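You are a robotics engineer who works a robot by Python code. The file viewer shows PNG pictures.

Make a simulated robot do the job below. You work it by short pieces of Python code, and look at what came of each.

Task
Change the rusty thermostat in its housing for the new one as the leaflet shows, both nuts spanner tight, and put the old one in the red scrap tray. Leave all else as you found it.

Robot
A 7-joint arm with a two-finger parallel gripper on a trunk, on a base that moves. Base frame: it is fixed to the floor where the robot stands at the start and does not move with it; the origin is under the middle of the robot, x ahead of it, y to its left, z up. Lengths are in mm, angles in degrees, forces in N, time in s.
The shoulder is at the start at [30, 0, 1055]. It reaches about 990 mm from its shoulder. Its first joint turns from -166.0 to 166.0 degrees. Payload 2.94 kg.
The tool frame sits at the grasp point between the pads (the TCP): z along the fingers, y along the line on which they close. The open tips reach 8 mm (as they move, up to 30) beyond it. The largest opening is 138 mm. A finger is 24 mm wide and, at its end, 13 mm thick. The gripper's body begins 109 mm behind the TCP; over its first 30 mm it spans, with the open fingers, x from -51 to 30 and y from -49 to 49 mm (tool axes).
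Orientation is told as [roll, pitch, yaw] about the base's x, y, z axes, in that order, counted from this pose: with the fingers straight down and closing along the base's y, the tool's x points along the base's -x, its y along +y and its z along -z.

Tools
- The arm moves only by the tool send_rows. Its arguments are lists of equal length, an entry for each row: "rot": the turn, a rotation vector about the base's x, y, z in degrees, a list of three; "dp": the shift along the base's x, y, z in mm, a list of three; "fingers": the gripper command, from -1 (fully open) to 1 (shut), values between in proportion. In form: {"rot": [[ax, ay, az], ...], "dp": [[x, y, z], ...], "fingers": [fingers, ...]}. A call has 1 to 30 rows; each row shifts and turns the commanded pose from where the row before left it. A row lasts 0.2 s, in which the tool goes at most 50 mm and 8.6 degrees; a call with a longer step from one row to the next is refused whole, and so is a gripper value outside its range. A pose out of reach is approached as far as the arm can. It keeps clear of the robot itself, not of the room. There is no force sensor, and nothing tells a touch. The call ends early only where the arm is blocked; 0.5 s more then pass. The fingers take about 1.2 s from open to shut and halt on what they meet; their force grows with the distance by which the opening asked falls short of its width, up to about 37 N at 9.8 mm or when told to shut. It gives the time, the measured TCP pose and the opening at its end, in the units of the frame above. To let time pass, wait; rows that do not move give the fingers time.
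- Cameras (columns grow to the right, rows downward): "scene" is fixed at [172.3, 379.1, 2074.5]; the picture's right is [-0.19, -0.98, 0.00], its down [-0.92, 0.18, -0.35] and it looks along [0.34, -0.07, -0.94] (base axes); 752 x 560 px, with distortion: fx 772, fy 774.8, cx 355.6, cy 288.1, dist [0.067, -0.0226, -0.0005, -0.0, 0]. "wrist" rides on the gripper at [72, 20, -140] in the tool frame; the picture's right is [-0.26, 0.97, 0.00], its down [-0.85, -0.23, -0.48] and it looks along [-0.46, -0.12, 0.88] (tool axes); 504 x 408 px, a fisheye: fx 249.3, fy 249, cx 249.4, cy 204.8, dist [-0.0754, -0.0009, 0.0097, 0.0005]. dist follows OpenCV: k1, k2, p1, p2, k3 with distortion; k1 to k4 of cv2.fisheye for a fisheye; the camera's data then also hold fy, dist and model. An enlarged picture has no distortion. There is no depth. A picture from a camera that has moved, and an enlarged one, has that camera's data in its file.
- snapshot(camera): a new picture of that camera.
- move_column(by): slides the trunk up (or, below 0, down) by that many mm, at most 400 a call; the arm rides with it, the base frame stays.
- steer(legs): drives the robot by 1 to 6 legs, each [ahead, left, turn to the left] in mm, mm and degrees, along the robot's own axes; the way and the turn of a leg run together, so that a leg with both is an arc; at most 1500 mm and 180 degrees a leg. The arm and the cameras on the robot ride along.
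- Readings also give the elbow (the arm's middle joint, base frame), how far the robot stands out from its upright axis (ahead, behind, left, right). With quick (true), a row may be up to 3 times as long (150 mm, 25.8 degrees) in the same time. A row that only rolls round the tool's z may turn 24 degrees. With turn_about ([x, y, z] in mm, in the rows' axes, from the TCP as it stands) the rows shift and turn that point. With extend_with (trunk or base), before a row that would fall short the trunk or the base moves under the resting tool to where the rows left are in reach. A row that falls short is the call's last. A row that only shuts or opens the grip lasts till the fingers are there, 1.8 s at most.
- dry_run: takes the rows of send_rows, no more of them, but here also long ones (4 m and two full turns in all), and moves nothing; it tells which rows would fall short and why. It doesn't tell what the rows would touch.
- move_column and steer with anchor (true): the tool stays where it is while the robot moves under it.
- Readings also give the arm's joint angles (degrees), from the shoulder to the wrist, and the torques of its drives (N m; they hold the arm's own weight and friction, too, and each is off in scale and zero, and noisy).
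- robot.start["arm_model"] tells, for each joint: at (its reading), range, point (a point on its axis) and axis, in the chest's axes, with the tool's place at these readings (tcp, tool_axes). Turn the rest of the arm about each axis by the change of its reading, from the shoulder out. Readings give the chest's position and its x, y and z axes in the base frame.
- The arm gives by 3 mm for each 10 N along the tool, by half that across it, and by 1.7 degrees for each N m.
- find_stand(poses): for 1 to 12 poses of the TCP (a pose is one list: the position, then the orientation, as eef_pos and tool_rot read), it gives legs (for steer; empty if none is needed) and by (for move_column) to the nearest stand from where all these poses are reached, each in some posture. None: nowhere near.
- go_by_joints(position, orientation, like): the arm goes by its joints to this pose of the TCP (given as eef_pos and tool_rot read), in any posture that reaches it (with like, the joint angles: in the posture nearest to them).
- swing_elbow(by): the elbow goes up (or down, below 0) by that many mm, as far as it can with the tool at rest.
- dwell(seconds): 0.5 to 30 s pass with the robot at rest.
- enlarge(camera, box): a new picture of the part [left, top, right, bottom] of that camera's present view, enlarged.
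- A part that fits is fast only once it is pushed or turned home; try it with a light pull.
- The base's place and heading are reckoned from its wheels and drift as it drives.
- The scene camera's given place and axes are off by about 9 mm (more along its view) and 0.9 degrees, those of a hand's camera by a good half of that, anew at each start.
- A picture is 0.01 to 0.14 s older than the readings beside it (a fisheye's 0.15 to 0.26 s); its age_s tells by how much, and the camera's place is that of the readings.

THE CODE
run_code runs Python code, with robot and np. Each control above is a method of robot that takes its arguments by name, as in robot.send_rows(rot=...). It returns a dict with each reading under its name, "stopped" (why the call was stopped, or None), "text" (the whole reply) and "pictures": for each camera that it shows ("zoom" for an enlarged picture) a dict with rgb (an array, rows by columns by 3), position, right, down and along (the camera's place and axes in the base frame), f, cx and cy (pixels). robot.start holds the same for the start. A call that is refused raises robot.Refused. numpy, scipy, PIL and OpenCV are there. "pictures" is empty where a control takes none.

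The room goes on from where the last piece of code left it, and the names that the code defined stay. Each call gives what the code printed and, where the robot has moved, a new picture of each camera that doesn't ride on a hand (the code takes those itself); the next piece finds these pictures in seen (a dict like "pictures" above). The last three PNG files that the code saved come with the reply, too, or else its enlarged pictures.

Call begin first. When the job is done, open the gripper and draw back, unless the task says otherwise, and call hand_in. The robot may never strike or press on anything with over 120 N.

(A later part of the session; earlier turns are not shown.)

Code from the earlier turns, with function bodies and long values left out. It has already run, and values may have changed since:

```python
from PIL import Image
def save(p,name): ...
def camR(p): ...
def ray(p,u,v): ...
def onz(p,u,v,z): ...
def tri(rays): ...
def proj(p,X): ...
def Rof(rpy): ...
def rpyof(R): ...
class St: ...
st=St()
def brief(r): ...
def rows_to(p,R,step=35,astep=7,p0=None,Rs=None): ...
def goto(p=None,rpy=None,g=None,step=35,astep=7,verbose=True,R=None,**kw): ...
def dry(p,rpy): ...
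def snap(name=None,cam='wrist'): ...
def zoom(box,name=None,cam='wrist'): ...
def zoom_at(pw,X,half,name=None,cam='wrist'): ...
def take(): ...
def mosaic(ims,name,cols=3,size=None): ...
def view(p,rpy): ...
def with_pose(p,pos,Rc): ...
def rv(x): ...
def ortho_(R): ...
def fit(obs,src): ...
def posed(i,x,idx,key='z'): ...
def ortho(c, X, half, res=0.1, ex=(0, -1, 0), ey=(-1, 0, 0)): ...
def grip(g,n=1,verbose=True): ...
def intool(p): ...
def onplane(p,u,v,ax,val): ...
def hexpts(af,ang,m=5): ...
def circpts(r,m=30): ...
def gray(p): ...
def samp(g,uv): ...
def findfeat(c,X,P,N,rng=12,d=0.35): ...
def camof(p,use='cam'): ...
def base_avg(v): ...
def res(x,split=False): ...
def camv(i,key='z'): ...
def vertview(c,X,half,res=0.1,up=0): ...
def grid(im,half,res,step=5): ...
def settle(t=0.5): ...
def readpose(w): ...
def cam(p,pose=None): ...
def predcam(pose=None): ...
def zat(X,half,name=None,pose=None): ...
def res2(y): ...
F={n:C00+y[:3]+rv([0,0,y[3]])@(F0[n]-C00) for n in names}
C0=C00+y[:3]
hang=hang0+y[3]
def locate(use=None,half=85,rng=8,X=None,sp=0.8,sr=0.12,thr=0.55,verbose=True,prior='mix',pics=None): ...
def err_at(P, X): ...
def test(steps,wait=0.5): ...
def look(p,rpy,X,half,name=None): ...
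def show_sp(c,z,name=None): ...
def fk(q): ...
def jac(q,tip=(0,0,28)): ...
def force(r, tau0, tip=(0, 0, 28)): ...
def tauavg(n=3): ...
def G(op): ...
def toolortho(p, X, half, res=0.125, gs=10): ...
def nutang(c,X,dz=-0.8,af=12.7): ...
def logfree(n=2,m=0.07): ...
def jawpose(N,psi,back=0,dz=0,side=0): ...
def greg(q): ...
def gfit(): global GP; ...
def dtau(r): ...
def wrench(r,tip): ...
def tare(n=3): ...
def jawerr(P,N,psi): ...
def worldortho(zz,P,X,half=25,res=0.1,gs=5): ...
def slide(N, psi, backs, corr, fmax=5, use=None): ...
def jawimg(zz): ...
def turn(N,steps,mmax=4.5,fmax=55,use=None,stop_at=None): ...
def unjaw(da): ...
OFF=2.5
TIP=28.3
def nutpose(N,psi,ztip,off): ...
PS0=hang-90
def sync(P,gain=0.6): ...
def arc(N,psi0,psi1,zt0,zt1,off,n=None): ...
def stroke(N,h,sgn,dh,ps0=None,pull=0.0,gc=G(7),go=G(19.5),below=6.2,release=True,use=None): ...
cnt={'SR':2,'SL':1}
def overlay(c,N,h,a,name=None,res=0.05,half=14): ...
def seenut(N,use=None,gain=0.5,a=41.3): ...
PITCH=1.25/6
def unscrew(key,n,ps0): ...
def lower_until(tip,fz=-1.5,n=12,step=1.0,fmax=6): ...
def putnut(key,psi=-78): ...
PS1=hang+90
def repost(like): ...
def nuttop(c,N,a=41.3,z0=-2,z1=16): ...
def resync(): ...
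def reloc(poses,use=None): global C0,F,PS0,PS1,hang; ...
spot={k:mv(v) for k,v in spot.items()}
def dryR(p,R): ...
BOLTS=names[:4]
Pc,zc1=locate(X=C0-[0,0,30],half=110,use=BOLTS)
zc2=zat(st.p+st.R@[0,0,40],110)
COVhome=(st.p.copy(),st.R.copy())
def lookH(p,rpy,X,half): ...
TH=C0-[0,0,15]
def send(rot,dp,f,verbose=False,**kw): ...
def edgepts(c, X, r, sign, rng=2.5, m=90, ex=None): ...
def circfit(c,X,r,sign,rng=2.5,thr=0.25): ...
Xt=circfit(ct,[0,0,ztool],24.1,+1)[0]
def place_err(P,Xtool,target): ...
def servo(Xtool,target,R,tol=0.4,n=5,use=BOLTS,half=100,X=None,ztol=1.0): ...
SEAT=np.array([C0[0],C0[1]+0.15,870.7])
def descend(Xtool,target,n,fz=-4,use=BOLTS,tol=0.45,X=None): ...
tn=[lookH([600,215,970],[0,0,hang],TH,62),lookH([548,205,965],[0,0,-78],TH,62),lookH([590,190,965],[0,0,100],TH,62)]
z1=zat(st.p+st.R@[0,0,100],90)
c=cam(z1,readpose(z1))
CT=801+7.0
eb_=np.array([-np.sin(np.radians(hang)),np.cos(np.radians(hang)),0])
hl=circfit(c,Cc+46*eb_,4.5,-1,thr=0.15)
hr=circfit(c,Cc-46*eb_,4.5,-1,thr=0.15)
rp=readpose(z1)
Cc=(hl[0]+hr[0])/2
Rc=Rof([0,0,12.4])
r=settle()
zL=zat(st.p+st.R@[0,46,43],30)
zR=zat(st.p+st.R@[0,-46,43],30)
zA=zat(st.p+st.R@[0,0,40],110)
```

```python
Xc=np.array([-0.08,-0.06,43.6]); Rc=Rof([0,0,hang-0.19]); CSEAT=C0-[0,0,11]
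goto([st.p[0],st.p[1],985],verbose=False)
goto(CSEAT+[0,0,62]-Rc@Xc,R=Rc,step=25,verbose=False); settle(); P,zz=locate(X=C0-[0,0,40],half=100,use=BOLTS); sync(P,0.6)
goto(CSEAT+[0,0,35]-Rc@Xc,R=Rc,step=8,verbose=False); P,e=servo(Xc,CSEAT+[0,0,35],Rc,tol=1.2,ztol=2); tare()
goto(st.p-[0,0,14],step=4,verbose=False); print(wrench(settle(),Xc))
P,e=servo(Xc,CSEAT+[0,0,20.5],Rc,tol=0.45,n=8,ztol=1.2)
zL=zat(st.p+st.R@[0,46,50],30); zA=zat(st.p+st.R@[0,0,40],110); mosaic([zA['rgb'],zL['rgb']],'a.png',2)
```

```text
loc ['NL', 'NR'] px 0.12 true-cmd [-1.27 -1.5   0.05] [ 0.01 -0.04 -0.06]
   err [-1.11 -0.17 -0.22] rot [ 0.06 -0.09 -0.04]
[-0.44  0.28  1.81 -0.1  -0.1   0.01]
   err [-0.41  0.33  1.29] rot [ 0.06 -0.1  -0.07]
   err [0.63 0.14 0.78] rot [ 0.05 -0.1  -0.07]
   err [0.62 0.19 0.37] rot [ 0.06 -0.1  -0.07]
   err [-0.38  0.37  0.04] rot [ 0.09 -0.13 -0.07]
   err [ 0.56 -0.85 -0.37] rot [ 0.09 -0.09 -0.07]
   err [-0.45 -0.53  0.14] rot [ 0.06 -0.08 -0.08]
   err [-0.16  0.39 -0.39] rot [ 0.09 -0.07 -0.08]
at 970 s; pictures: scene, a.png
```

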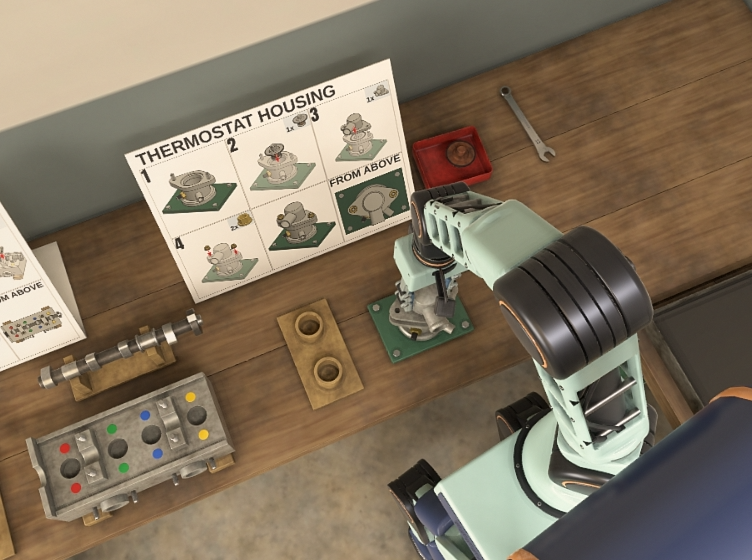

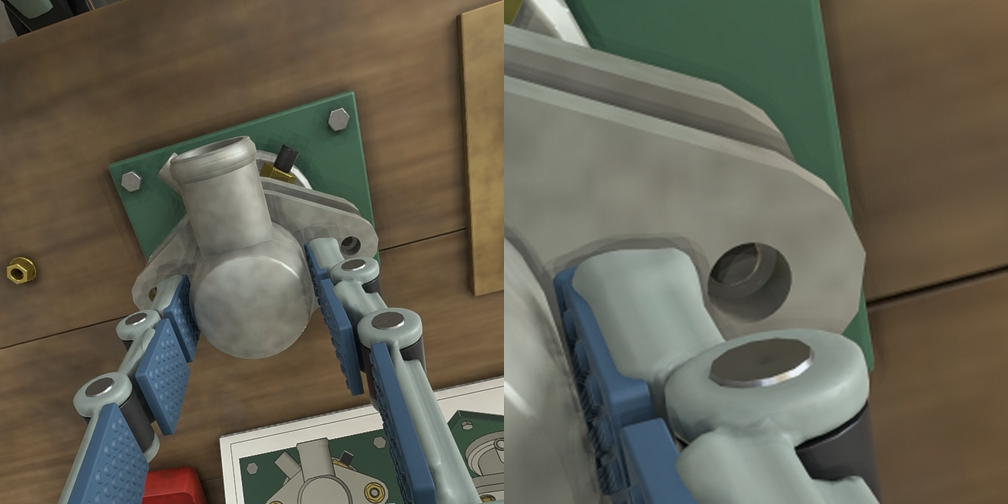

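```python
tare()
P,e,wv=descend(Xc,CSEAT,25,fz=-5,tol=0.5)
zL=zat(st.p+st.R@[0,46,45],30); zA=zat(C0-[0,0,30],110); mosaic([zc1['rgb'],zA['rgb'],zL['rgb']],'a.png',3)
```

```text
err [-0.19  0.45 18.63] F [-0.16 -0.25  0.73  0.   -0.02 -0.02]
err [-0.16  0.46 18.13] F [-0.28 -0.12  0.23  0.02 -0.07 -0.01]
err [-0.04  0.6  17.26] F [-0.19 -0.27  0.28  0.01 -0.03 -0.03]
err [-0.11 -0.29 16.88] F [-0.19 -0.05 -0.33  0.03 -0.05 -0.01]
err [-0.1  -0.29 16.77] F [ 0.07 -0.02 -0.38 -0.03  0.07 -0.02]
err [-0.07 -0.14 14.75] F [ 0.01  0.22  0.21 -0.06  0.01  0.  ]
err [ 0.05 -0.29 14.47] F [-0.96 -1.52 -0.77 -0.06  0.05 -0.03]
err [-0.06 -0.23 12.68] F [-0.56  0.13 -0.16 -0.1   0.07 -0.06]
err [-0.24  0.51 11.22] F [-1.23  1.42 -0.07  0.06 -0.   -0.09]
err [-0.19  0.48 10.25] F [-1.89  2.05 -0.26  0.07 -0.11 -0.09]
err [-0.3   0.05  9.67] F [-1.02 -0.55 -0.14  0.14  0.01 -0.03]
err [-0.28  0.04  9.14] F [-0.2   0.01 -0.76  0.04  0.05 -0.02]
err [ 0.07 -0.27  8.19] F [-0.38 -0.42 -0.35  0.11 -0.04  0.  ]
err [ 0.02 -0.3   6.88] F [-0.4  -0.3   0.93  0.02 -0.06 -0.02]
err [ 0.04 -0.29  6.39] F [-0.07 -0.06  0.28 -0.03  0.   -0.01]
err [ 0.14 -0.37  5.15] F [-1.23 -2.08 -0.75 -0.06  0.01 -0.04]
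err [ 0.17 -0.46  3.68] F [-0.2  -0.68 -0.39 -0.07  0.05 -0.04]
err [ 0.25 -0.42  3.4 ] F [-1.34 -2.01 -1.15  0.   -0.06 -0.04]
err [ 0.33 -0.35  1.3 ] F [-0.41 -3.04 -0.92  0.08  0.02 -0.03]
err [ 0.29 -0.42  0.09] F [-0.19 -0.35 -0.43 -0.06 -0.02  0.01]
err [ 0.31 -0.32 -0.03] F [-0.45  0.44 -2.14 -0.2  -0.13 -0.03]
err [ 0.33 -0.39 -0.19] F [-0.37  0.55 -4.2  -0.27 -0.08 -0.04]
err [ 0.43 -0.41 -0.28] F [-0.41  0.69 -4.7  -0.73  0.12 -0.18]
err [ 0.55 -0.44 -0.33] F [  1.19  -0.36 -12.56   0.49  -0.06   0.14]
at 997 s; pictures: scene, a.png
```

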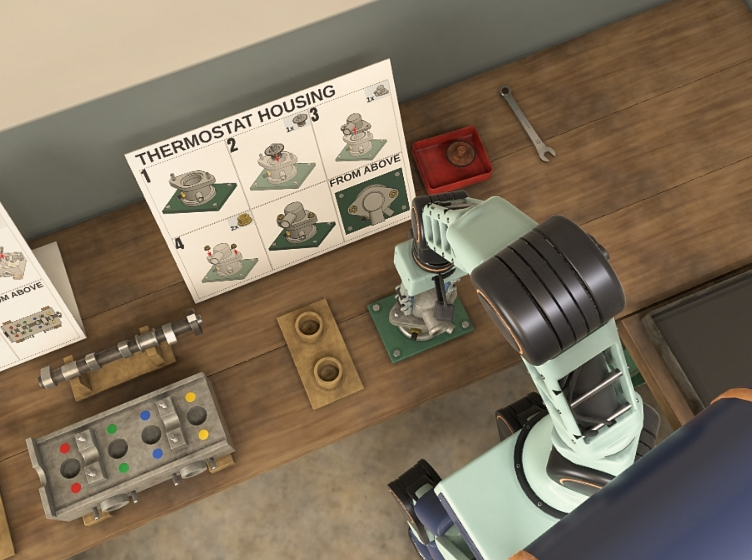

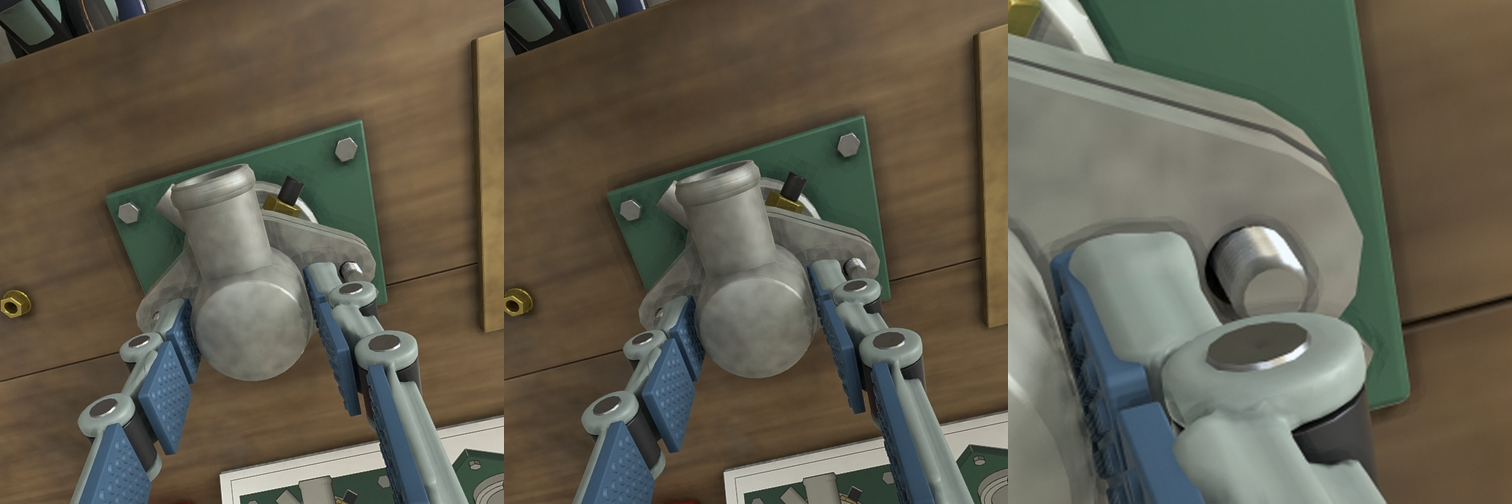

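```python
goto(st.p+[0,0,3],verbose=False); print(wrench(settle(),Xc))
grip(G(66),2); st.m=0; goto(st.p+[0,0,35],step=8,verbose=False)
c1=lookH([585,212,975],[0,0,hang],C0-[0,0,10],62)
grip(G(24),2)
def findnut(c,X,a0=None):
    # nut standing on the bench: centre of its top and the way a flat faces
    im=np.asarray(c['rgb'],float); yel=np.clip((2*im[...,1]-im[...,0]-im[...,2])/(im.sum(2)+20),-0.02,0.12)
    Xf,r_,n_,e_=circfit(c,X,4.15,-1,rng=2.0,thr=0.08)
    return Xf,r_,n_,e_,nutang(c,Xf,dz=0,af=12.9)
key='SR'
p,R=nutpose(spot[key],-78,880,OFF); goto([590,120,985],[0,0,-40],verbose=False); goto([p[0],p[1],960],R=R,verbose=False)
p,R=nutpose(spot[key],-78,830,OFF); goto(p,R=R,step=25,verbose=False); settle()
z1=zat(spot[key]+[0,0,10],36); rp=readpose(z1); c=cam(z1,rp); print(rp[0]-st.p); brief(st.last)
mosaic([c1['rgb'],z1['rgb'],grid(ortho(c,spot[key]+[0,0,10.4],15,0.06),15,.06,5)],'a.png',3)
```

```text
[-0.83 -2.35 -2.83  0.07  0.08 -0.04]
g 0.04347826086956519 open 65.8 t 998.5
loc ['NL', 'NR', 'FL', 'FR'] px 0.12 true-cmd [ 0.63 -0.24  0.72] [ 0.08 -0.1  -0.17]
g 0.6521739130434783 open 24.4 t 1002.3
[-0.66  1.15 -0.93]
t 1008.2 pos [574.5, 44.6, 858.6] rot [0.0, 0.0, -78.0] open 24.4 stopped None
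   q [-11.6, 35.4, -42.9, 136.9, 58.1, 27.7, 18.5] tau [0.04, -11.66, -2.82, -2.86, 0.08, 0.03, 0.02]
at 1008 s; pictures: scene, a.png
```

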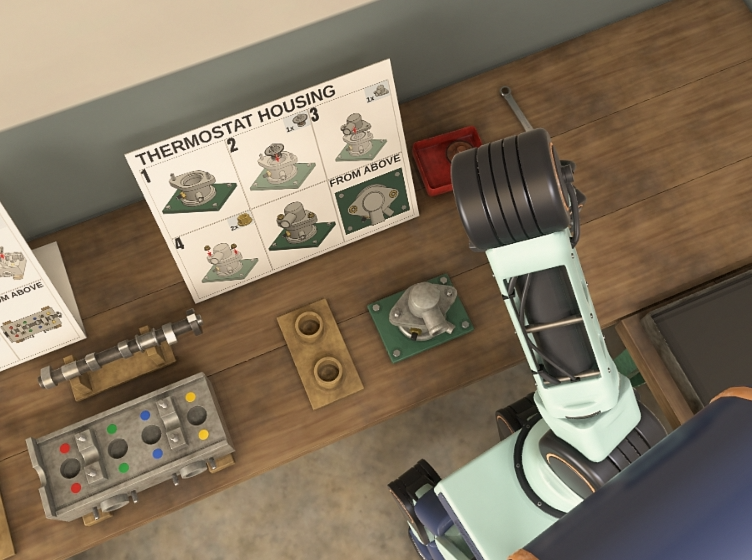

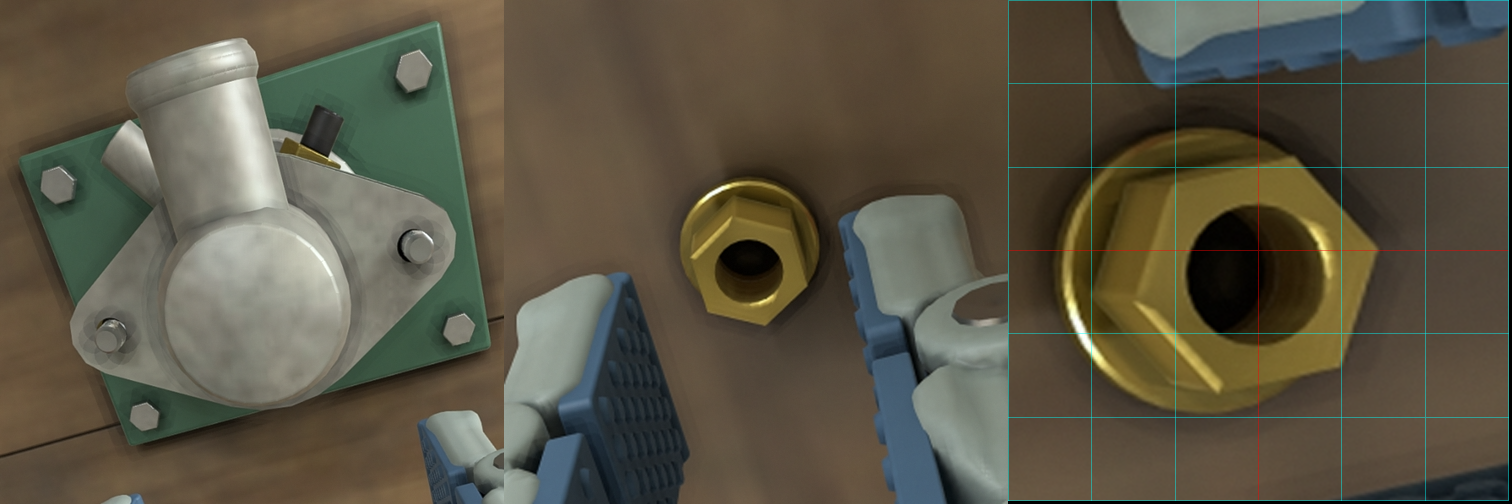

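```python
def nut_in_tool(z0=22.0):
    z1=zat(st.p+st.R@[OFF,0,z0+2],34); ct=intool(z1)
    X_,r_,n_,e_=circfit(ct,[OFF,0,z0],4.15,-1,rng=2.0,thr=0.08)
    return X_,r_,n_,e_,z1
def picknut(key):
    z1=zat(spot[key]+[0,0,10],36); rp=readpose(z1); sync(rp,0.7); c=cam(z1,rp)
    Xf,r_,n_,e_,a=findnut(c,spot[key]+[-1,0,10.4]); print('nut',Xf,r_,n_,e_,a)
    psi=a-90
    if abs(psi+78)>8: raise Exception('nut turned')
    p,R=nutpose(Xf,psi,815,OFF); goto(p,R=R,step=8,verbose=False); tare()
    p,R=nutpose(Xf,psi,805.0,OFF); goto(p,R=R,step=4,verbose=False)
    for k in range(4):
        r=settle(); zz=zat(Xf,30); rp=readpose(zz); X_,r_,n_,e_,z1=nut_in_tool(rp[0][2]-811.4); print('in tool',X_,r_,n_,e_,wrench(r,[0,0,28])[:3])
        d=X_-[OFF,0,22.0]
        if abs(d[1])<0.7 and abs(d[0])<1.2 and abs(d[2])<0.8: break
        goto(st.p+0.7*st.R@d,verbose=False)
    grip(G(15.5),2); grip(G(5),2); r=settle(); print(wrench(r,[0,0,28]),r['opening'])
    zz=zat(Xf,30); ztop=readpose(zz)[0][2]-811.4
    goto(st.p+[0,0,6],step=3,verbose=False); goto(st.p+[0,0,30],step=12,verbose=False); settle()
    X_,r_,n_,e_,z2=nut_in_tool(ztop); print('held',X_,r_,n_,e_,st.last['opening'])
    mosaic([z1['rgb'],z2['rgb'],toolortho(z2,X_,12.5,0.05,2.5)],'a.png',3)
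    return X_
XN=picknut('SR')
```

```text
nut [573.23  46.49 811.41] 4.155193114648695 90 0.03326297666962352 12.567567246054887
in tool [ 3.2   2.05 22.4 ] 4.154606603506737 90 0.030242567253009778 [-0.12 -0.    0.84]
in tool [ 2.58  0.67 22.9 ] 4.159476996508936 90 0.0312804518084282 [ 0.17 -0.24 -0.58]
in tool [ 2.53  0.65 23.  ] 4.1620792821895245 90 0.030274472462589852 [-0.07 -0.03 -0.35]
in tool [ 2.99 -0.19 21.66] 4.15879830046065 90 0.036263874777373584 [-0.13 -0.3   0.08]
g 0.7753623188405797 open 15.8 t 1015.2
g 0.927536231884058 open 13.2 t 1016.2
[-0.11  0.01  0.48  0.01 -0.01 -0.02] 13.2
held [ 2.56  0.17 21.61] 4.1838827027855015 75 0.0514830542562672 13.2
at 1019 s; pictures: scene, a.png
```

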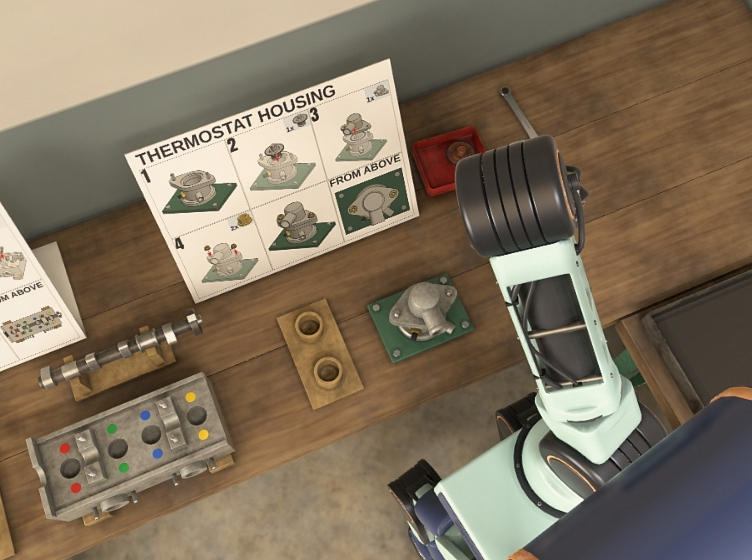

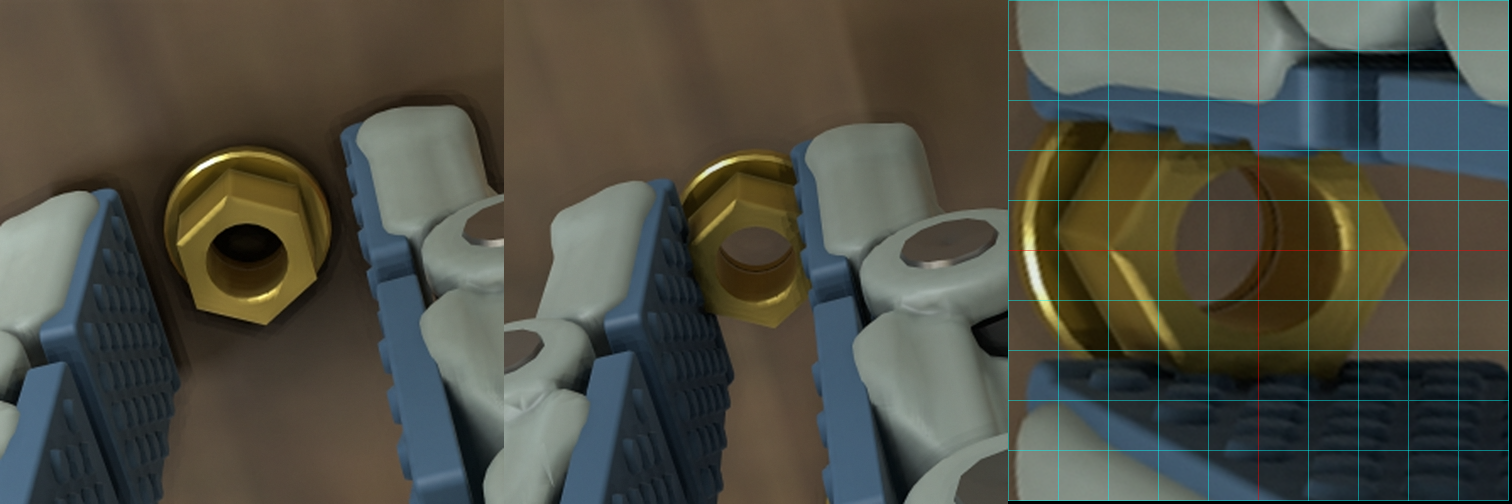

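```python
def nut_to_stud(key,ps0,XN):
    N=F[key]; R=Rof([0,0,ps0+30]); XH=C0-[0,0,30]
    goto([st.p[0],st.p[1],975],verbose=False)
    goto(N+[0,0,62]-R@XN,R=R,step=25,verbose=False); settle(); P,zz=locate(X=XH,half=110,use=BOLTS); sync(P,0.6)
    goto(N+[0,0,30]-R@XN,R=R,step=10,verbose=False); P,e=servo(XN,N+[0,0,30],R,tol=1.2,ztol=2,X=XH,half=110); brief(st.last)
    goto(st.p-[0,0,16],step=4,verbose=False); tare()
    P,e=servo(XN,N+[0,0,12.8],R,tol=0.5,n=8,ztol=1.0,X=XH,half=110)
    z1=zat(N+[0,0,6],34,pose=P)
    P,e,wv=descend(XN,N,12,fz=-2.5,tol=0.55,X=XH)
    z2=zat(N+[0,0,6],34,pose=P)
    mosaic([z1['rgb'],z2['rgb']],'a.png',2)
    return P,e,wv
P,e,wv=nut_to_stud('SR',PS0,XN)
```

```text
loc ['NL', 'FL'] px 0.23 true-cmd [-1.77 -0.45  1.43] [ 0.13  0.03 -0.03]
   err [-0.12 -2.36  0.19] rot [-0.02 -0.04 -0.01]
   err [1.6  0.43 0.16] rot [ 0.01 -0.08 -0.01]
   err [0.29 0.62 0.13] rot [-0.   -0.1  -0.02]
t 1025.9 pos [559.6, 159.8, 941.2] rot [0.1, 0.0, -48.0] open 13.2 stopped None
   q [-47.3, 21.3, -59.1, 137.7, 32.6, 35.4, 31.4] tau [0.05, -7.4, -2.27, -4.92, 0.08, 0.0, 0.04]
   err [0.4  0.91 1.84] rot [ 0.01 -0.12 -0.04]
   err [0.39 0.46 0.49] rot [-0.01 -0.11 -0.03]
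   err [ 0.15 -0.58  0.52] rot [-0.01 -0.11 -0.05]
   err [ 0.14 -0.5   0.44] rot [-0.03 -0.12 -0.05]
   err [ 0.4   0.5  -0.71] rot [-0.01 -0.11 -0.01]
   err [-0.76 -0.27 -0.52] rot [-0.03 -0.14 -0.02]
   err [-0.75 -0.25  0.21] rot [-0.04 -0.1  -0.02]
   err [0.41 0.49 0.26] rot [-0.01 -0.09 -0.03]
err [ 0.3   0.42 12.23] F [ 0.04  0.26 -0.6  -0.05 -0.01  0.02]
err [ 0.3   0.46 11.24] F [ 0.01  0.17 -0.34 -0.02  0.    0.01]
err [-0.08  0.56  9.17] F [-0.26  0.23  0.43 -0.04 -0.06  0.01]
err [-0.15 -0.05  8.06] F [-0.15 -0.25 -1.06  0.02 -0.02  0.01]
err [-0.13  0.09  7.04] F [-0.41 -0.82 -0.13  0.11 -0.05  0.01]
err [-0.03  0.12  6.14] F [-1.43 -2.15 -0.59  0.04 -0.    0.02]
err [-0.02  0.11  6.05] F [-1.29 -2.39 -1.27  0.1   0.06  0.03]
err [0.09 0.44 5.5 ] F [-1.07 -1.48 -1.45  0.03  0.01  0.03]
err [0.11 0.46 5.47] F [-1.33 -2.63 -4.08  0.01  0.09  0.03]
at 1046 s; pictures: scene, a.png
```

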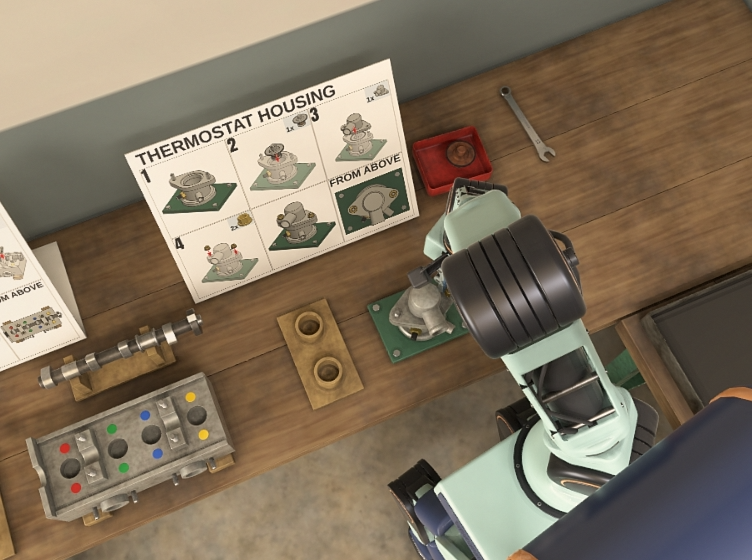

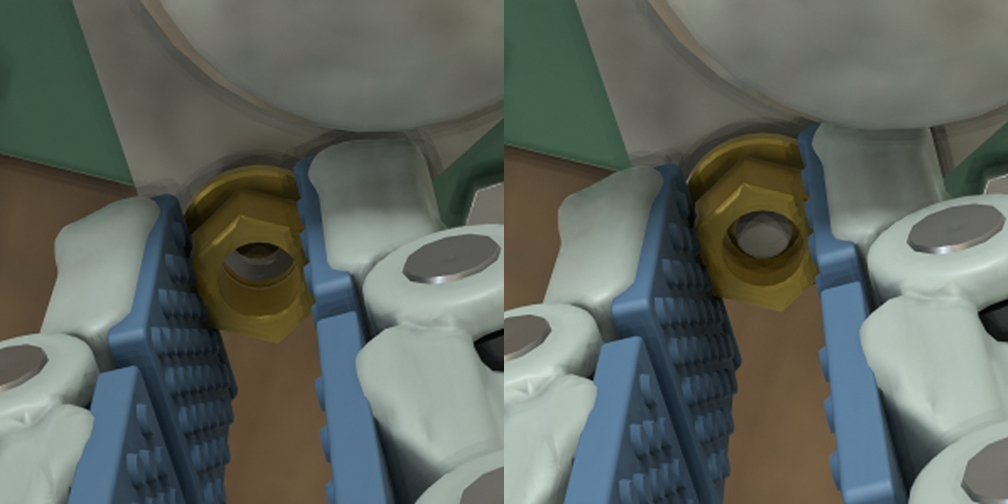

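```python
def spin(da,XN,dz=0):
    n=int(np.ceil(abs(da)/8.3)); rot=[];dp=[]; pp=st.p.copy(); Rr=st.R.copy(); piv=st.p+st.R@XN
    for k in range(1,n+1):
        R=rv([0,0,da*k/n])@st.R; p=piv+[0,0,dz*k/n]-R@XN
        rot.append([0,0,da/n]); dp.append(p-pp); pp=p
    return send(rot,dp,[st.g]*n)
def start_thread(key,XN):
    N=F[key]
    h,sc,a,e,z1=seenut(N,use=BOLTS,gain=0); print('before',h,sc,a,e,wrench(st.last,XN))
    for da in (-20,-20,-20):
        spin(da,XN); r=settle(); wv=wrench(r,XN); print(da,r['opening'],wv)
    h,sc,a,e,z2=seenut(N,use=BOLTS,gain=0); print('turned',h,sc,a,e)
    for k in range(4):
        goto(st.p+[0,0,1],verbose=False); r=settle(); wv=wrench(r,XN); h2,sc,a,e,z3=seenut(N,use=BOLTS,gain=0); print('pull',h2,e,wv[:3])
        if wv[2]>2.5 or h2>h+1: break
    mosaic([z1['rgb'],z2['rgb'],z3['rgb']],'a.png',3)
    return h,h2,wv
goto(st.p+[0.4,0.9,0],verbose=False); settle()
h,h2,wv=start_thread('SR',XN)
```

```text
before 3.649088705142368 0.5252214650969949 44.38404085265893 [ 2.22 -0.26 26.61] [-0.59 -1.14 -3.82  0.1  -0.01  0.01]
-20 13.2 [-0.39 -1.08 -4.07 -0.08 -0.02  0.  ]
-20 13.2 [ 2.16  0.87 -3.57 -0.15  0.17 -0.04]
-20 13.2 [ 0.88  1.05 -3.4  -0.02 -0.   -0.04]
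turned 4.606505770733223 0.6293649402406001 43.07494190884876 [ 2.46  0.   26.74]
pull 4.687042592721653 [ 2.43  0.   26.84] [ 1.39  2.18 -1.56]
pull 4.7443423908235465 [ 2.45 -0.03 26.85] [ 1.11  2.42 -1.15]
pull 4.716144282488076 [ 2.46 -0.01 26.81] [1.27 2.55 2.27]
pull 4.850653344343832 [ 2.44  0.   27.02] [0.69 2.43 8.23]
at 1054 s; pictures: scene, a.png
```

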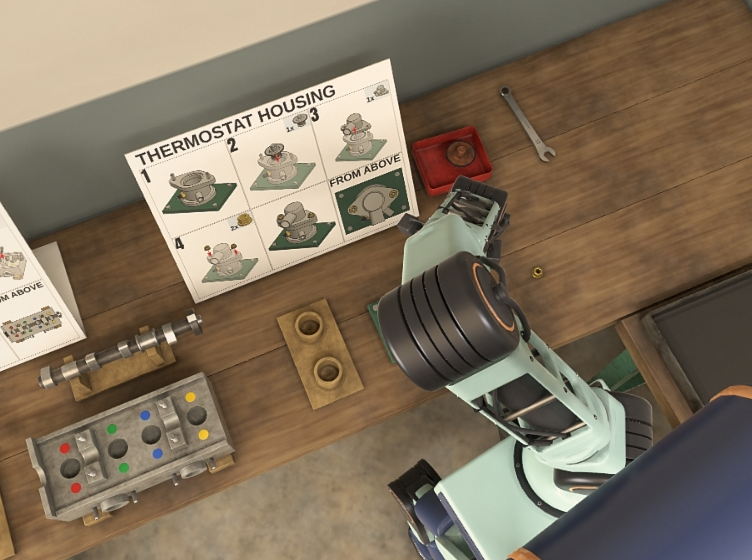

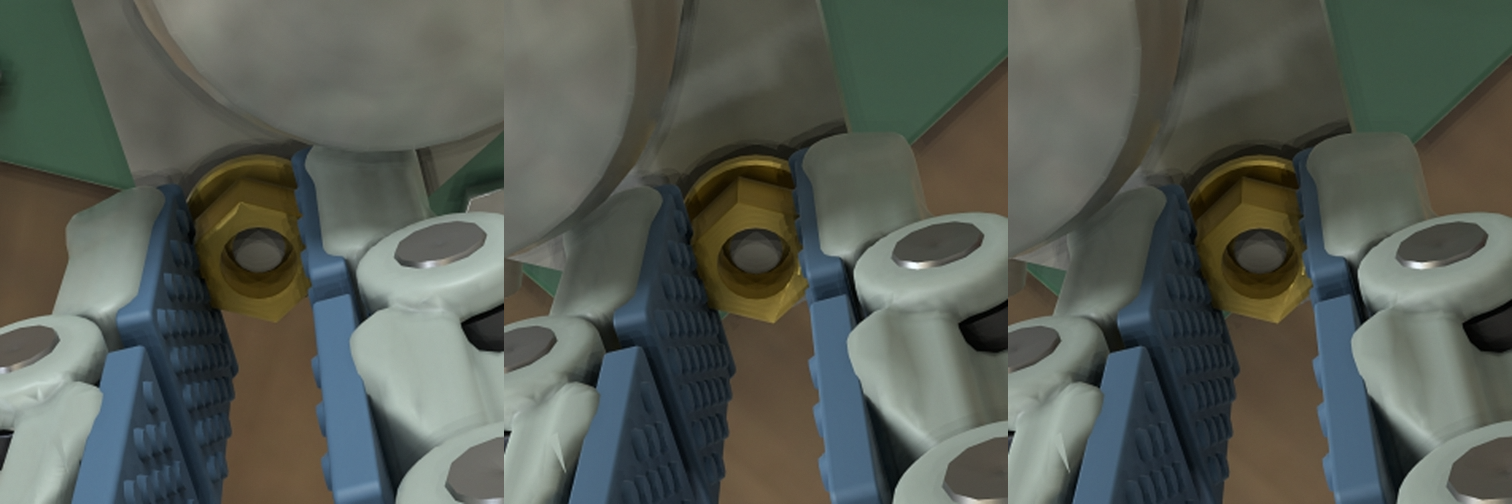

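```python
goto(st.p-[0,0,1.8],verbose=False); grip(G(19.5),2,False); settle()
h,sc,a,e,z2=seenut(F['SR'],use=BOLTS,gain=0.6); print(h,sc,a,e); brief(st.last)
cnt['SR']=24
def screw(key,n,ps0,mlim=0.09):
    N=F[key]; ims=[]
    for k in range(n):
        h=-0.4+PITCH*max(cnt[key],0)
        hh,sc,a,wv,o1,z2=stroke(N,h,-1,-PITCH,ps0=ps0,pull=0,release=True,use=BOLTS); cnt[key]-=1; h-=PITCH
        ims.append(z2['rgb'])
        lag=(a-(ps0-30+90)+30)%60-30
        if o1>14.0 or o1<12: print('odd grip'); break
        if wv[5]<-mlim-0.05 or abs(lag)>4.5: print('getting tight',wv[5],lag); break
    mosaic(ims[-3:],'a.png',3); print(cnt,'model h %.2f'%h); brief(st.last)
screw('SR',12,PS0)
```

```text
4.621166073663869 0.6788565900029694 41.767960465051075 [ 2.45 -0.03 27.75]
t 1056.0 pos [556.7, 157.5, 917.3] rot [-0.1, -0.4, -108.0] open 19.1 stopped None
   q [-51.8, 32.8, -65.7, 138.5, 51.2, 39.0, 74.8] tau [0.04, -8.78, -3.54, -4.15, 0.06, 0.03, 0.03]
h 4.05 (sc 0.69) ang 41.4 nut in tool [ 2.09 -1.08 27.06] open 13.5 13.5 F [ 0.92 -0.29 -1.29] Mz 0.08
h 4.06 (sc 0.69) ang 41.3 nut in tool [ 2.63 -0.06 27.33] open 13.2 13.2 F [2.38 1.81 4.35] Mz -0.02
h 3.93 (sc 0.69) ang 41.7 nut in tool [ 2.17  0.1  27.12] open 12.9 12.9 F [2.36 2.1  3.36] Mz 0.02
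h 3.37 (sc 0.72) ang 41.6 nut in tool [ 1.54  0.25 26.75] open 13.0 13.0 F [2.03 2.4  2.26] Mz -0.01
h 2.83 (sc 0.62) ang 41.7 nut in tool [ 3.35  0.71 25.68] open 13.2 13.2 F [-2.87 -1.74  0.2 ] Mz -0.02
h 3.34 (sc 0.64) ang 42.1 nut in tool [ 2.83  0.46 25.39] open 13.1 13.1 F [1.22 3.12 2.91] Mz -0.03
h 2.25 (sc 0.65) ang 41.7 nut in tool [ 2.65 -1.35 25.61] open 13.2 13.2 F [ 3.35 -1.43 -0.23] Mz -0.00
h 2.53 (sc 0.67) ang 41.6 nut in tool [ 2.16 -1.   24.87] open 13.0 13.0 F [ 3.94  1.69 -2.76] Mz -0.04
h 2.04 (sc 0.75) ang 41.4 nut in tool [ 1.11 -0.17 25.87] open 13.0 13.0 F [3.4  1.48 0.27] Mz -0.02
h 1.77 (sc 0.74) ang 41.9 nut in tool [ 1.88  0.91 24.68] open 13.4 13.4 F [-1.53  2.43 -0.55] Mz -0.01
h 1.95 (sc 0.73) ang 41.4 nut in tool [ 2.67  0.07 25.2 ] open 13.2 13.2 F [ 1.6   3.17 -0.44] Mz 0.02
h 1.43 (sc 0.79) ang 41.7 nut in tool [ 2.86 -0.25 24.45] open 13.4 13.4 F [-0.53 -2.77  0.04] Mz 0.05
{'SR': 12, 'SL': 25} model h 2.10
t 1136.4 pos [556.7, 157.4, 913.4] rot [0.0, 0.1, -108.0] open 19.7 stopped None
   q [-50.9, 33.5, -65.2, 138.8, 53.4, 38.8, 72.6] tau [-0.02, -9.01, -3.66, -3.84, 0.13, 0.0, 0.04]
at 1136 s; pictures: scene, a.png
```

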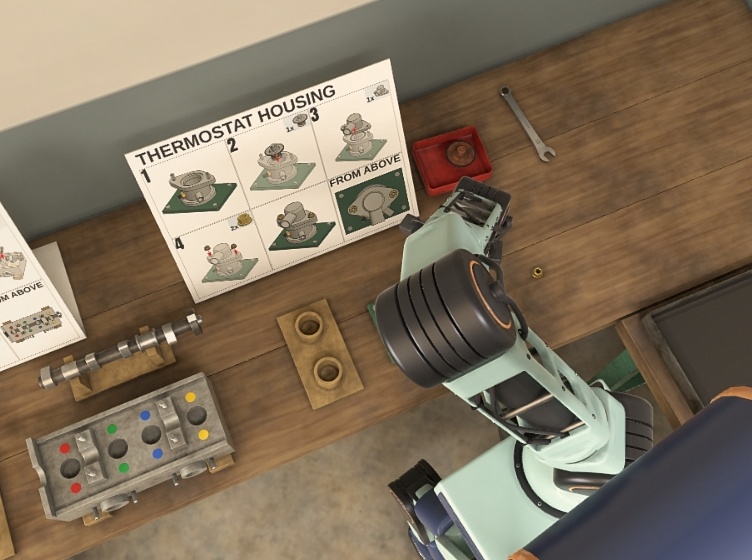

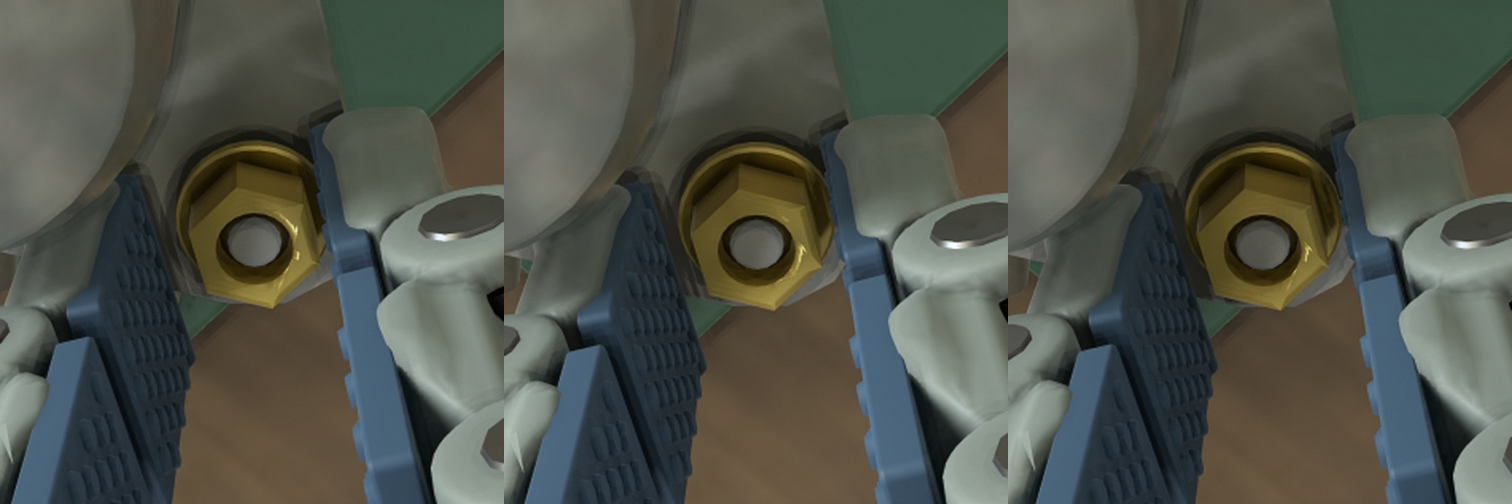

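```python
def screw_last(key,ps0,nmax=7,mlim=0.08):
    N=F[key]; ims=[]
    for k in range(nmax):
        zt=N[2]-0.2-6.0; cur=rpyof(st.R)[2]
        rot,dp=arc(N,cur,ps0+30,zt,zt,OFF,7); send(rot,dp,[G(19.5)]*7); tare(2)
        grip(G(9),2,False); M=[]; done=False
        for j in range(4):
            rot,dp=arc(N,ps0+30-15*j,ps0+15-15*j,zt,zt,OFF); r0=send(rot,dp,[st.g]*len(rot)); r=settle()
            m=(wrench(r0,[OFF,0,TIP])[5]+wrench(r,[OFF,0,TIP])[5])/2; M.append((round(float(m),2),r['opening']))
            if m<-mlim or r['opening']>14.0: done=True; break
        grip(G(19.5),2,False); settle(); hh,sc,a,e,z2=seenut(N,use=BOLTS,gain=0.4); ims.append(z2['rgb'])
        lag=(a-(rpyof(st.R)[2]+90)+30)%60-30
        print('h %.2f ang %.1f lag %.1f'%(hh,a,lag),M)
        if j==3: cnt[key]-=1
        if done or abs(lag)>4: break
    mosaic(ims[-3:],'a.png',3); print(cnt,'psi',rpyof(st.R)[2]); return a
screw('SR',8,PS0)
aR=screw_last('SR',PS0)
```

```text
h 1.23 (sc 0.80) ang 41.7 nut in tool [ 2.07  0.01 23.8 ] open 13.2 13.2 F [ 1.08 -0.14 -3.91] Mz 0.03
h 1.40 (sc 0.82) ang 41.6 nut in tool [ 1.78  0.19 25.15] open 13.2 13.2 F [2.49 1.55 2.14] Mz 0.05
h 1.21 (sc 0.80) ang 41.4 nut in tool [ 2.7   0.07 24.28] open 13.2 13.2 F [ 1.19 -0.82 -0.61] Mz 0.09
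h 0.85 (sc 0.79) ang 41.6 nut in tool [ 3.02 -0.09 23.77] open 12.8 12.8 F [ 0.91 -0.65 -0.1 ] Mz 0.04
h 0.57 (sc 0.80) ang 42.1 nut in tool [ 2.98 -0.03 23.63] open 13.3 13.3 F [ 0.84 -0.11 -0.35] Mz 0.00
h 0.13 (sc 0.77) ang 42.0 nut in tool [ 2.46 -0.17 23.95] open 13.5 13.5 F [ 0.28 -0.48 -0.16] Mz 0.06
h 0.64 (sc 0.81) ang 41.4 nut in tool [ 3.12  0.11 22.86] open 13.4 13.4 F [ 2.16  2.73 -0.23] Mz -0.01
h 0.16 (sc 0.80) ang 41.2 nut in tool [ 2.35 -0.11 23.34] open 13.2 13.2 F [ 2.77  1.88 -0.73] Mz 0.00
{'SR': 4, 'SL': 25} model h 0.43
t 1189.1 pos [555.8, 159.8, 912.6] rot [0.0, -0.2, -108.0] open 19.8 stopped None
   q [-51.6, 33.8, -65.7, 138.6, 53.1, 39.2, 73.3] tau [0.0, -8.98, -3.59, -3.89, 0.08, 0.0, 0.02]
h -0.09 ang 41.6 lag -0.4 [(-0.02, 13.1), (-0.0, 13.1), (0.01, 13.1), (-0.01, 13.1)]
h -0.29 ang 42.1 lag 0.0 [(0.02, 13.1), (0.02, 13.1), (-0.01, 13.1), (-0.02, 13.1)]
h -0.26 ang 15.5 lag 18.5 [(-0.02, 13.1), (-0.06, 13.6), (-0.01, 14.8)]
{'SR': 2, 'SL': 25} psi -92.94498043444338
at 1218 s; pictures: scene, a.png
```

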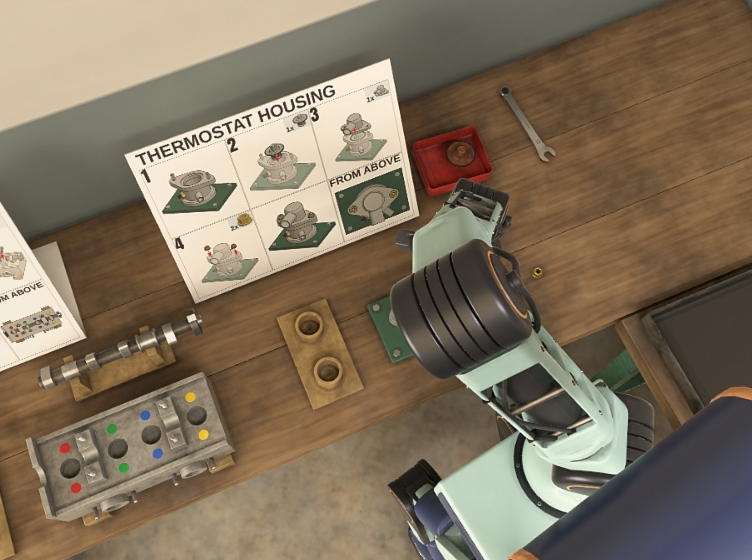

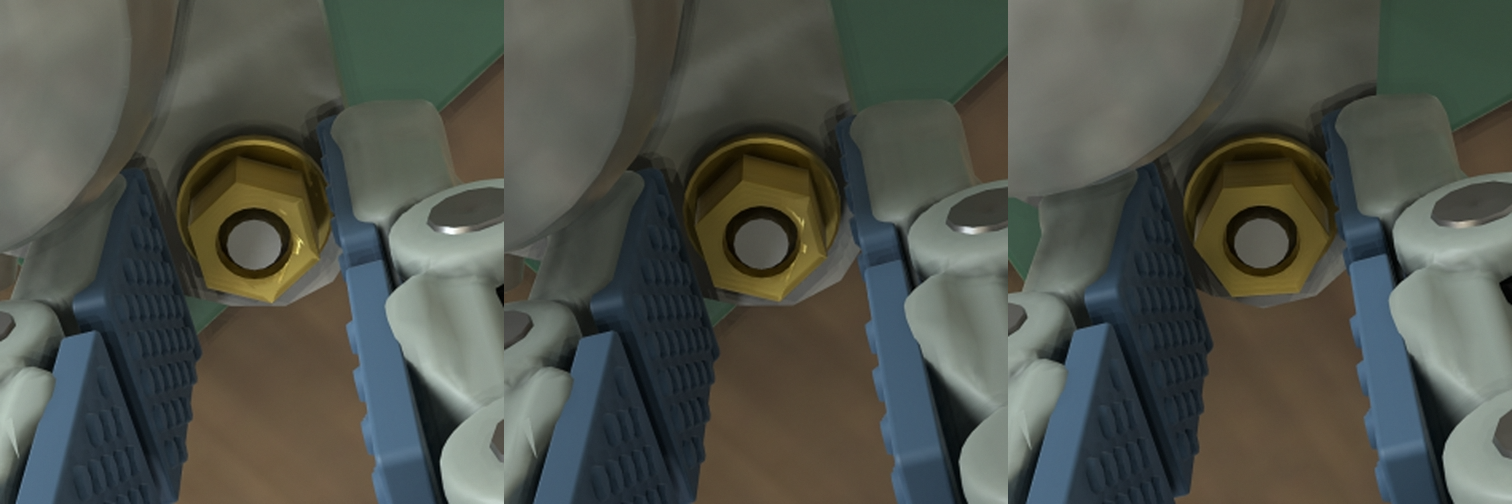

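```python
goto(st.p+[0,0,15],step=5,verbose=False); goto(st.p+[0,0,60],step=20,verbose=False)
key='SL'; grip(G(24),2)
p,R=nutpose(spot[key],-78,830,OFF); goto([p[0],p[1],975],R=R,verbose=False)
goto(p,R=R,step=25,verbose=False); settle(); brief(st.last)
XN=picknut('SL')
```

```text
g 0.6521739130434783 open 23.9 t 1220.2
t 1223.6 pos [589.5, -11.8, 856.8] rot [-0.1, 0.0, -77.8] open 23.9 stopped None
   q [-1.4, 37.5, -42.5, 132.5, 55.4, 29.9, 12.7] tau [-0.05, -12.48, -3.15, -3.16, 0.07, 0.05, 0.04]
nut [589.9   -9.09 811.41] 4.159475981763904 90 0.03348878186823656 12.024973791047117
in tool [ 2.99 -1.03 22.56] 4.14466337768343 90 0.032581131361625104 [-0.07  0.17  0.75]
in tool [ 0.97 -0.72 24.32] 4.181806073846454 90 0.03328196947865836 [ 0.03 -0.28  0.01]
in tool [ 3.6   0.18 20.54] 4.145415963308271 90 0.03546233879274974 [-0.27  0.14  0.9 ]
in tool [ 1.88 -0.52 22.89] 4.159188325090257 90 0.030358055390814265 [ 0.11 -0.29 -0.66]
g 0.7753623188405797 open 14.8 t 1231.5
g 0.927536231884058 open 13.2 t 1232.5
[-0.07  0.05 -0.03 -0.01 -0.03  0.01] 13.2
held [ 3.3   0.3  21.15] 5.091990049509634 75 0.1047826930973379 13.2
at 1235 s; pictures: scene, a.png
```

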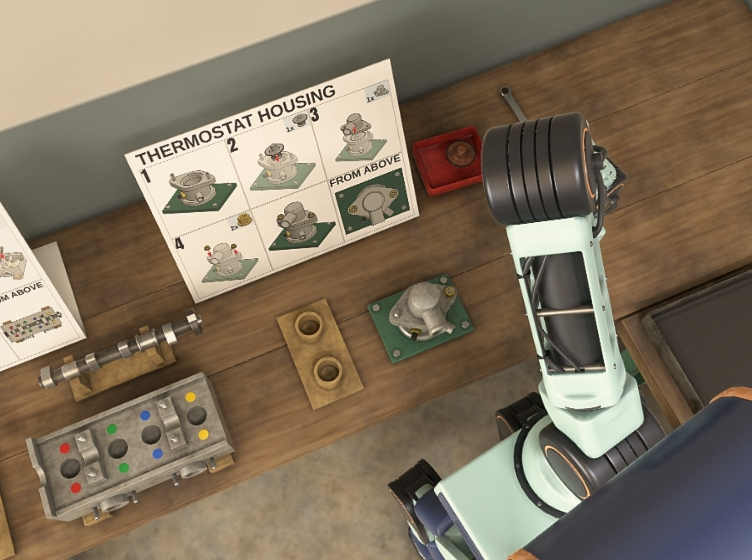

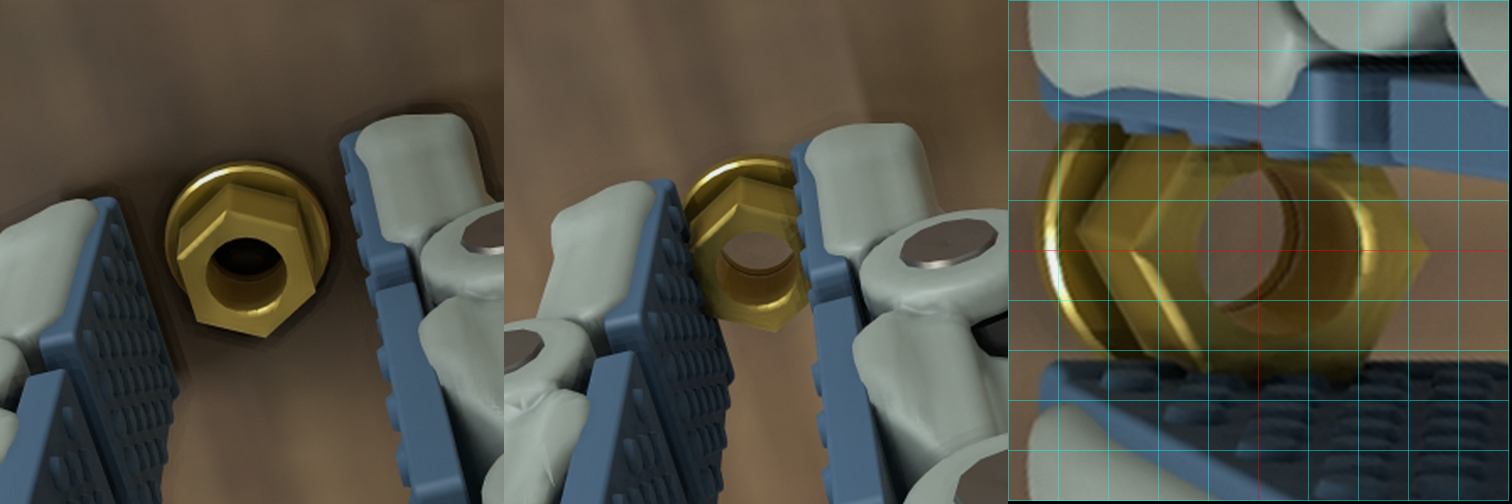

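```python
XN=np.array([2.07,0.2,21.55])
goto([st.p[0],st.p[1],980],verbose=False)
goto([600,120,990],[0,0,10],verbose=False); goto([570,230,990],[0,0,90]); print(st.last['elbow'])
P,e,wv=nut_to_stud('SL',PS1,XN)
```

```text
t 1242.2 pos [572.7, 230.9, 992.2] rot [-0.1, 0.0, 89.8] open 13.2 stopped None
   q [-31.3, 10.7, -29.1, 128.6, 7.5, 42.3, -71.8] tau [0.53, -9.94, -0.58, -6.45, 0.13, 0.11, 0.02]
[327.6, 150.0, 1498.5]
loc ['NR', 'FR'] px 0.24 true-cmd [-0.31  1.08  1.11] [-0.1   0.07 -0.15]
   err [ 1.   -0.49  2.03] rot [ 0.09  0.02 -0.13]
   err [1.23 0.6  0.88] rot [ 0.08  0.05 -0.11]
   err [0.21 0.65 0.03] rot [ 0.1   0.03 -0.11]
t 1248.2 pos [537.3, 253.2, 940.7] rot [0.0, -0.2, 131.9] open 13.2 stopped None
   q [-29.3, 14.7, -20.7, 134.7, 10.2, 31.9, -110.4] tau [0.08, -10.13, -0.36, -5.24, 0.07, 0.0, 0.06]
   err [-0.58 -0.13  1.46] rot [ 0.1   0.01 -0.13]
   err [-0.58 -0.19 -0.1 ] rot [ 0.08  0.05 -0.12]
   err [-0.51 -0.12  0.08] rot [ 0.07  0.06 -0.11]
   err [-0.32  0.86 -0.83] rot [ 0.09  0.05 -0.13]
   err [ 0.66  0.61 -0.81] rot [ 0.11  0.03 -0.13]
   err [-0.43 -0.12  0.26] rot [ 0.09  0.07 -0.13]
err [ 0.54 -0.24 12.18] F [-0.41  0.11  0.1   0.01 -0.11  0.01]
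err [-0.48 -0.03 11.24] F [-0.21  0.03  0.23 -0.01 -0.06 -0.01]
err [-0.51 -0.04 10.18] F [-0.29  0.19  0.36 -0.04 -0.09  0.01]
err [-0.45  0.01 10.13] F [ 0.06  0.09  0.14 -0.02  0.02  0.02]
err [-0.44 -0.07  8.97] F [-0.24  0.04  0.12  0.07 -0.03  0.03]
err [-0.4  -0.1   8.01] F [-0.36  0.43 -0.44  0.02 -0.04  0.04]
err [-0.09  0.12  6.88] F [-0.4   0.87  0.13 -0.06 -0.11  0.  ]
err [-0.02 -0.21  5.53] F [ 0.64  1.45  0.48 -0.02  0.12  0.02]
err [ 0.01 -0.19  5.43] F [-2.53 -0.28 -0.02 -0.03 -0.03  0.03]
err [-0.01 -0.18  5.38] F [-1.81  1.64 -5.6  -0.09 -0.16  0.01]
at 1266 s; pictures: scene, a.png
```

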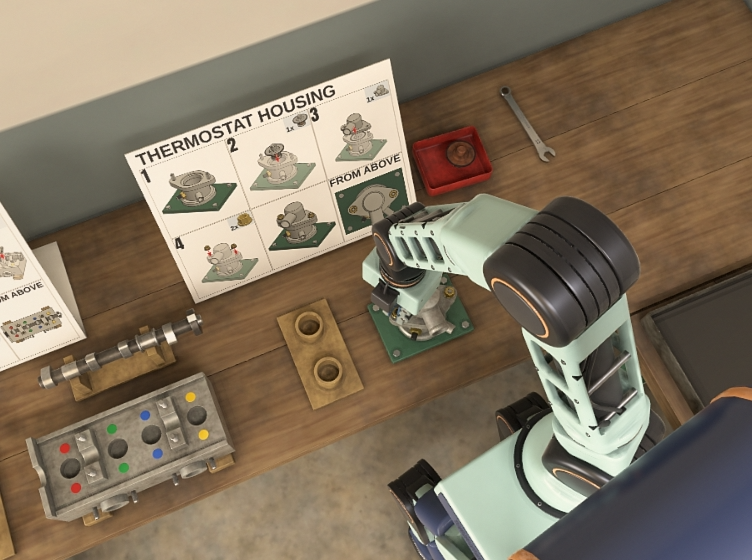

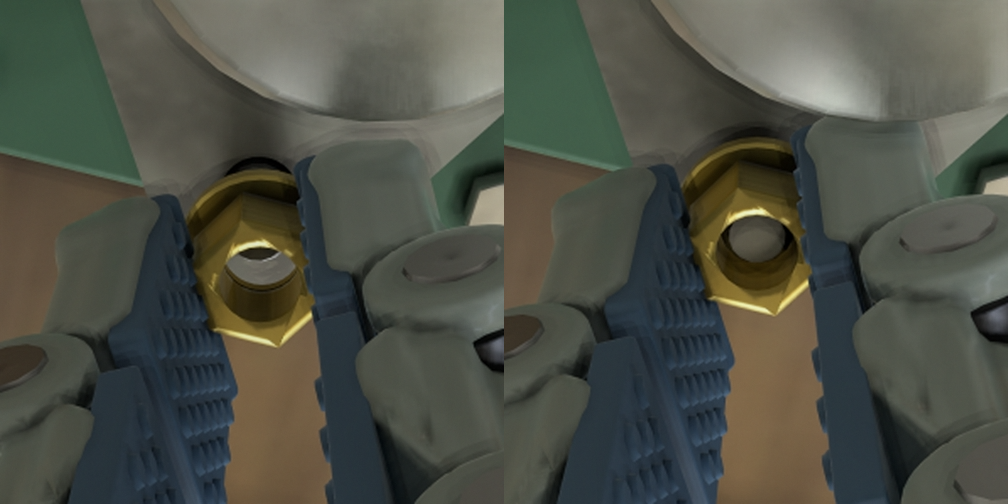

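```python
goto(st.p+[0.5,-0.4,0.3],verbose=False); settle()
h,h2,wv=start_thread('SL',XN)
```

```text
before 4.709349929892418 0.7227203275461616 40.019894219638914 [ 1.92  0.08 26.9 ] [-0.1   0.34 -6.11  0.02 -0.06  0.01]
-20 13.2 [ 0.01 -0.11 -3.93  0.02  0.05  0.03]
-20 13.2 [ 0.23 -0.26 -6.18  0.03 -0.   -0.02]
-20 13.2 [ 0.84 -2.92 -6.31  0.13  0.02  0.03]
turned 4.380714402194467 0.6688094325815348 43.985558321824435 [ 1.92 -0.02 26.66]
pull 4.44290060667097 [ 1.86 -0.02 26.84] [ 1.68 -0.86 -3.73]
pull 4.638773257520533 [ 1.91  0.05 26.89] [ 2.19 -1.49 -0.68]
pull 4.744284888020709 [ 1.9   0.05 27.05] [ 2.14 -1.71  2.08]
pull 4.951004427361312 [ 1.93  0.03 27.15] [ 1.9  -2.05  5.19]
at 1275 s; pictures: scene, a.png
```

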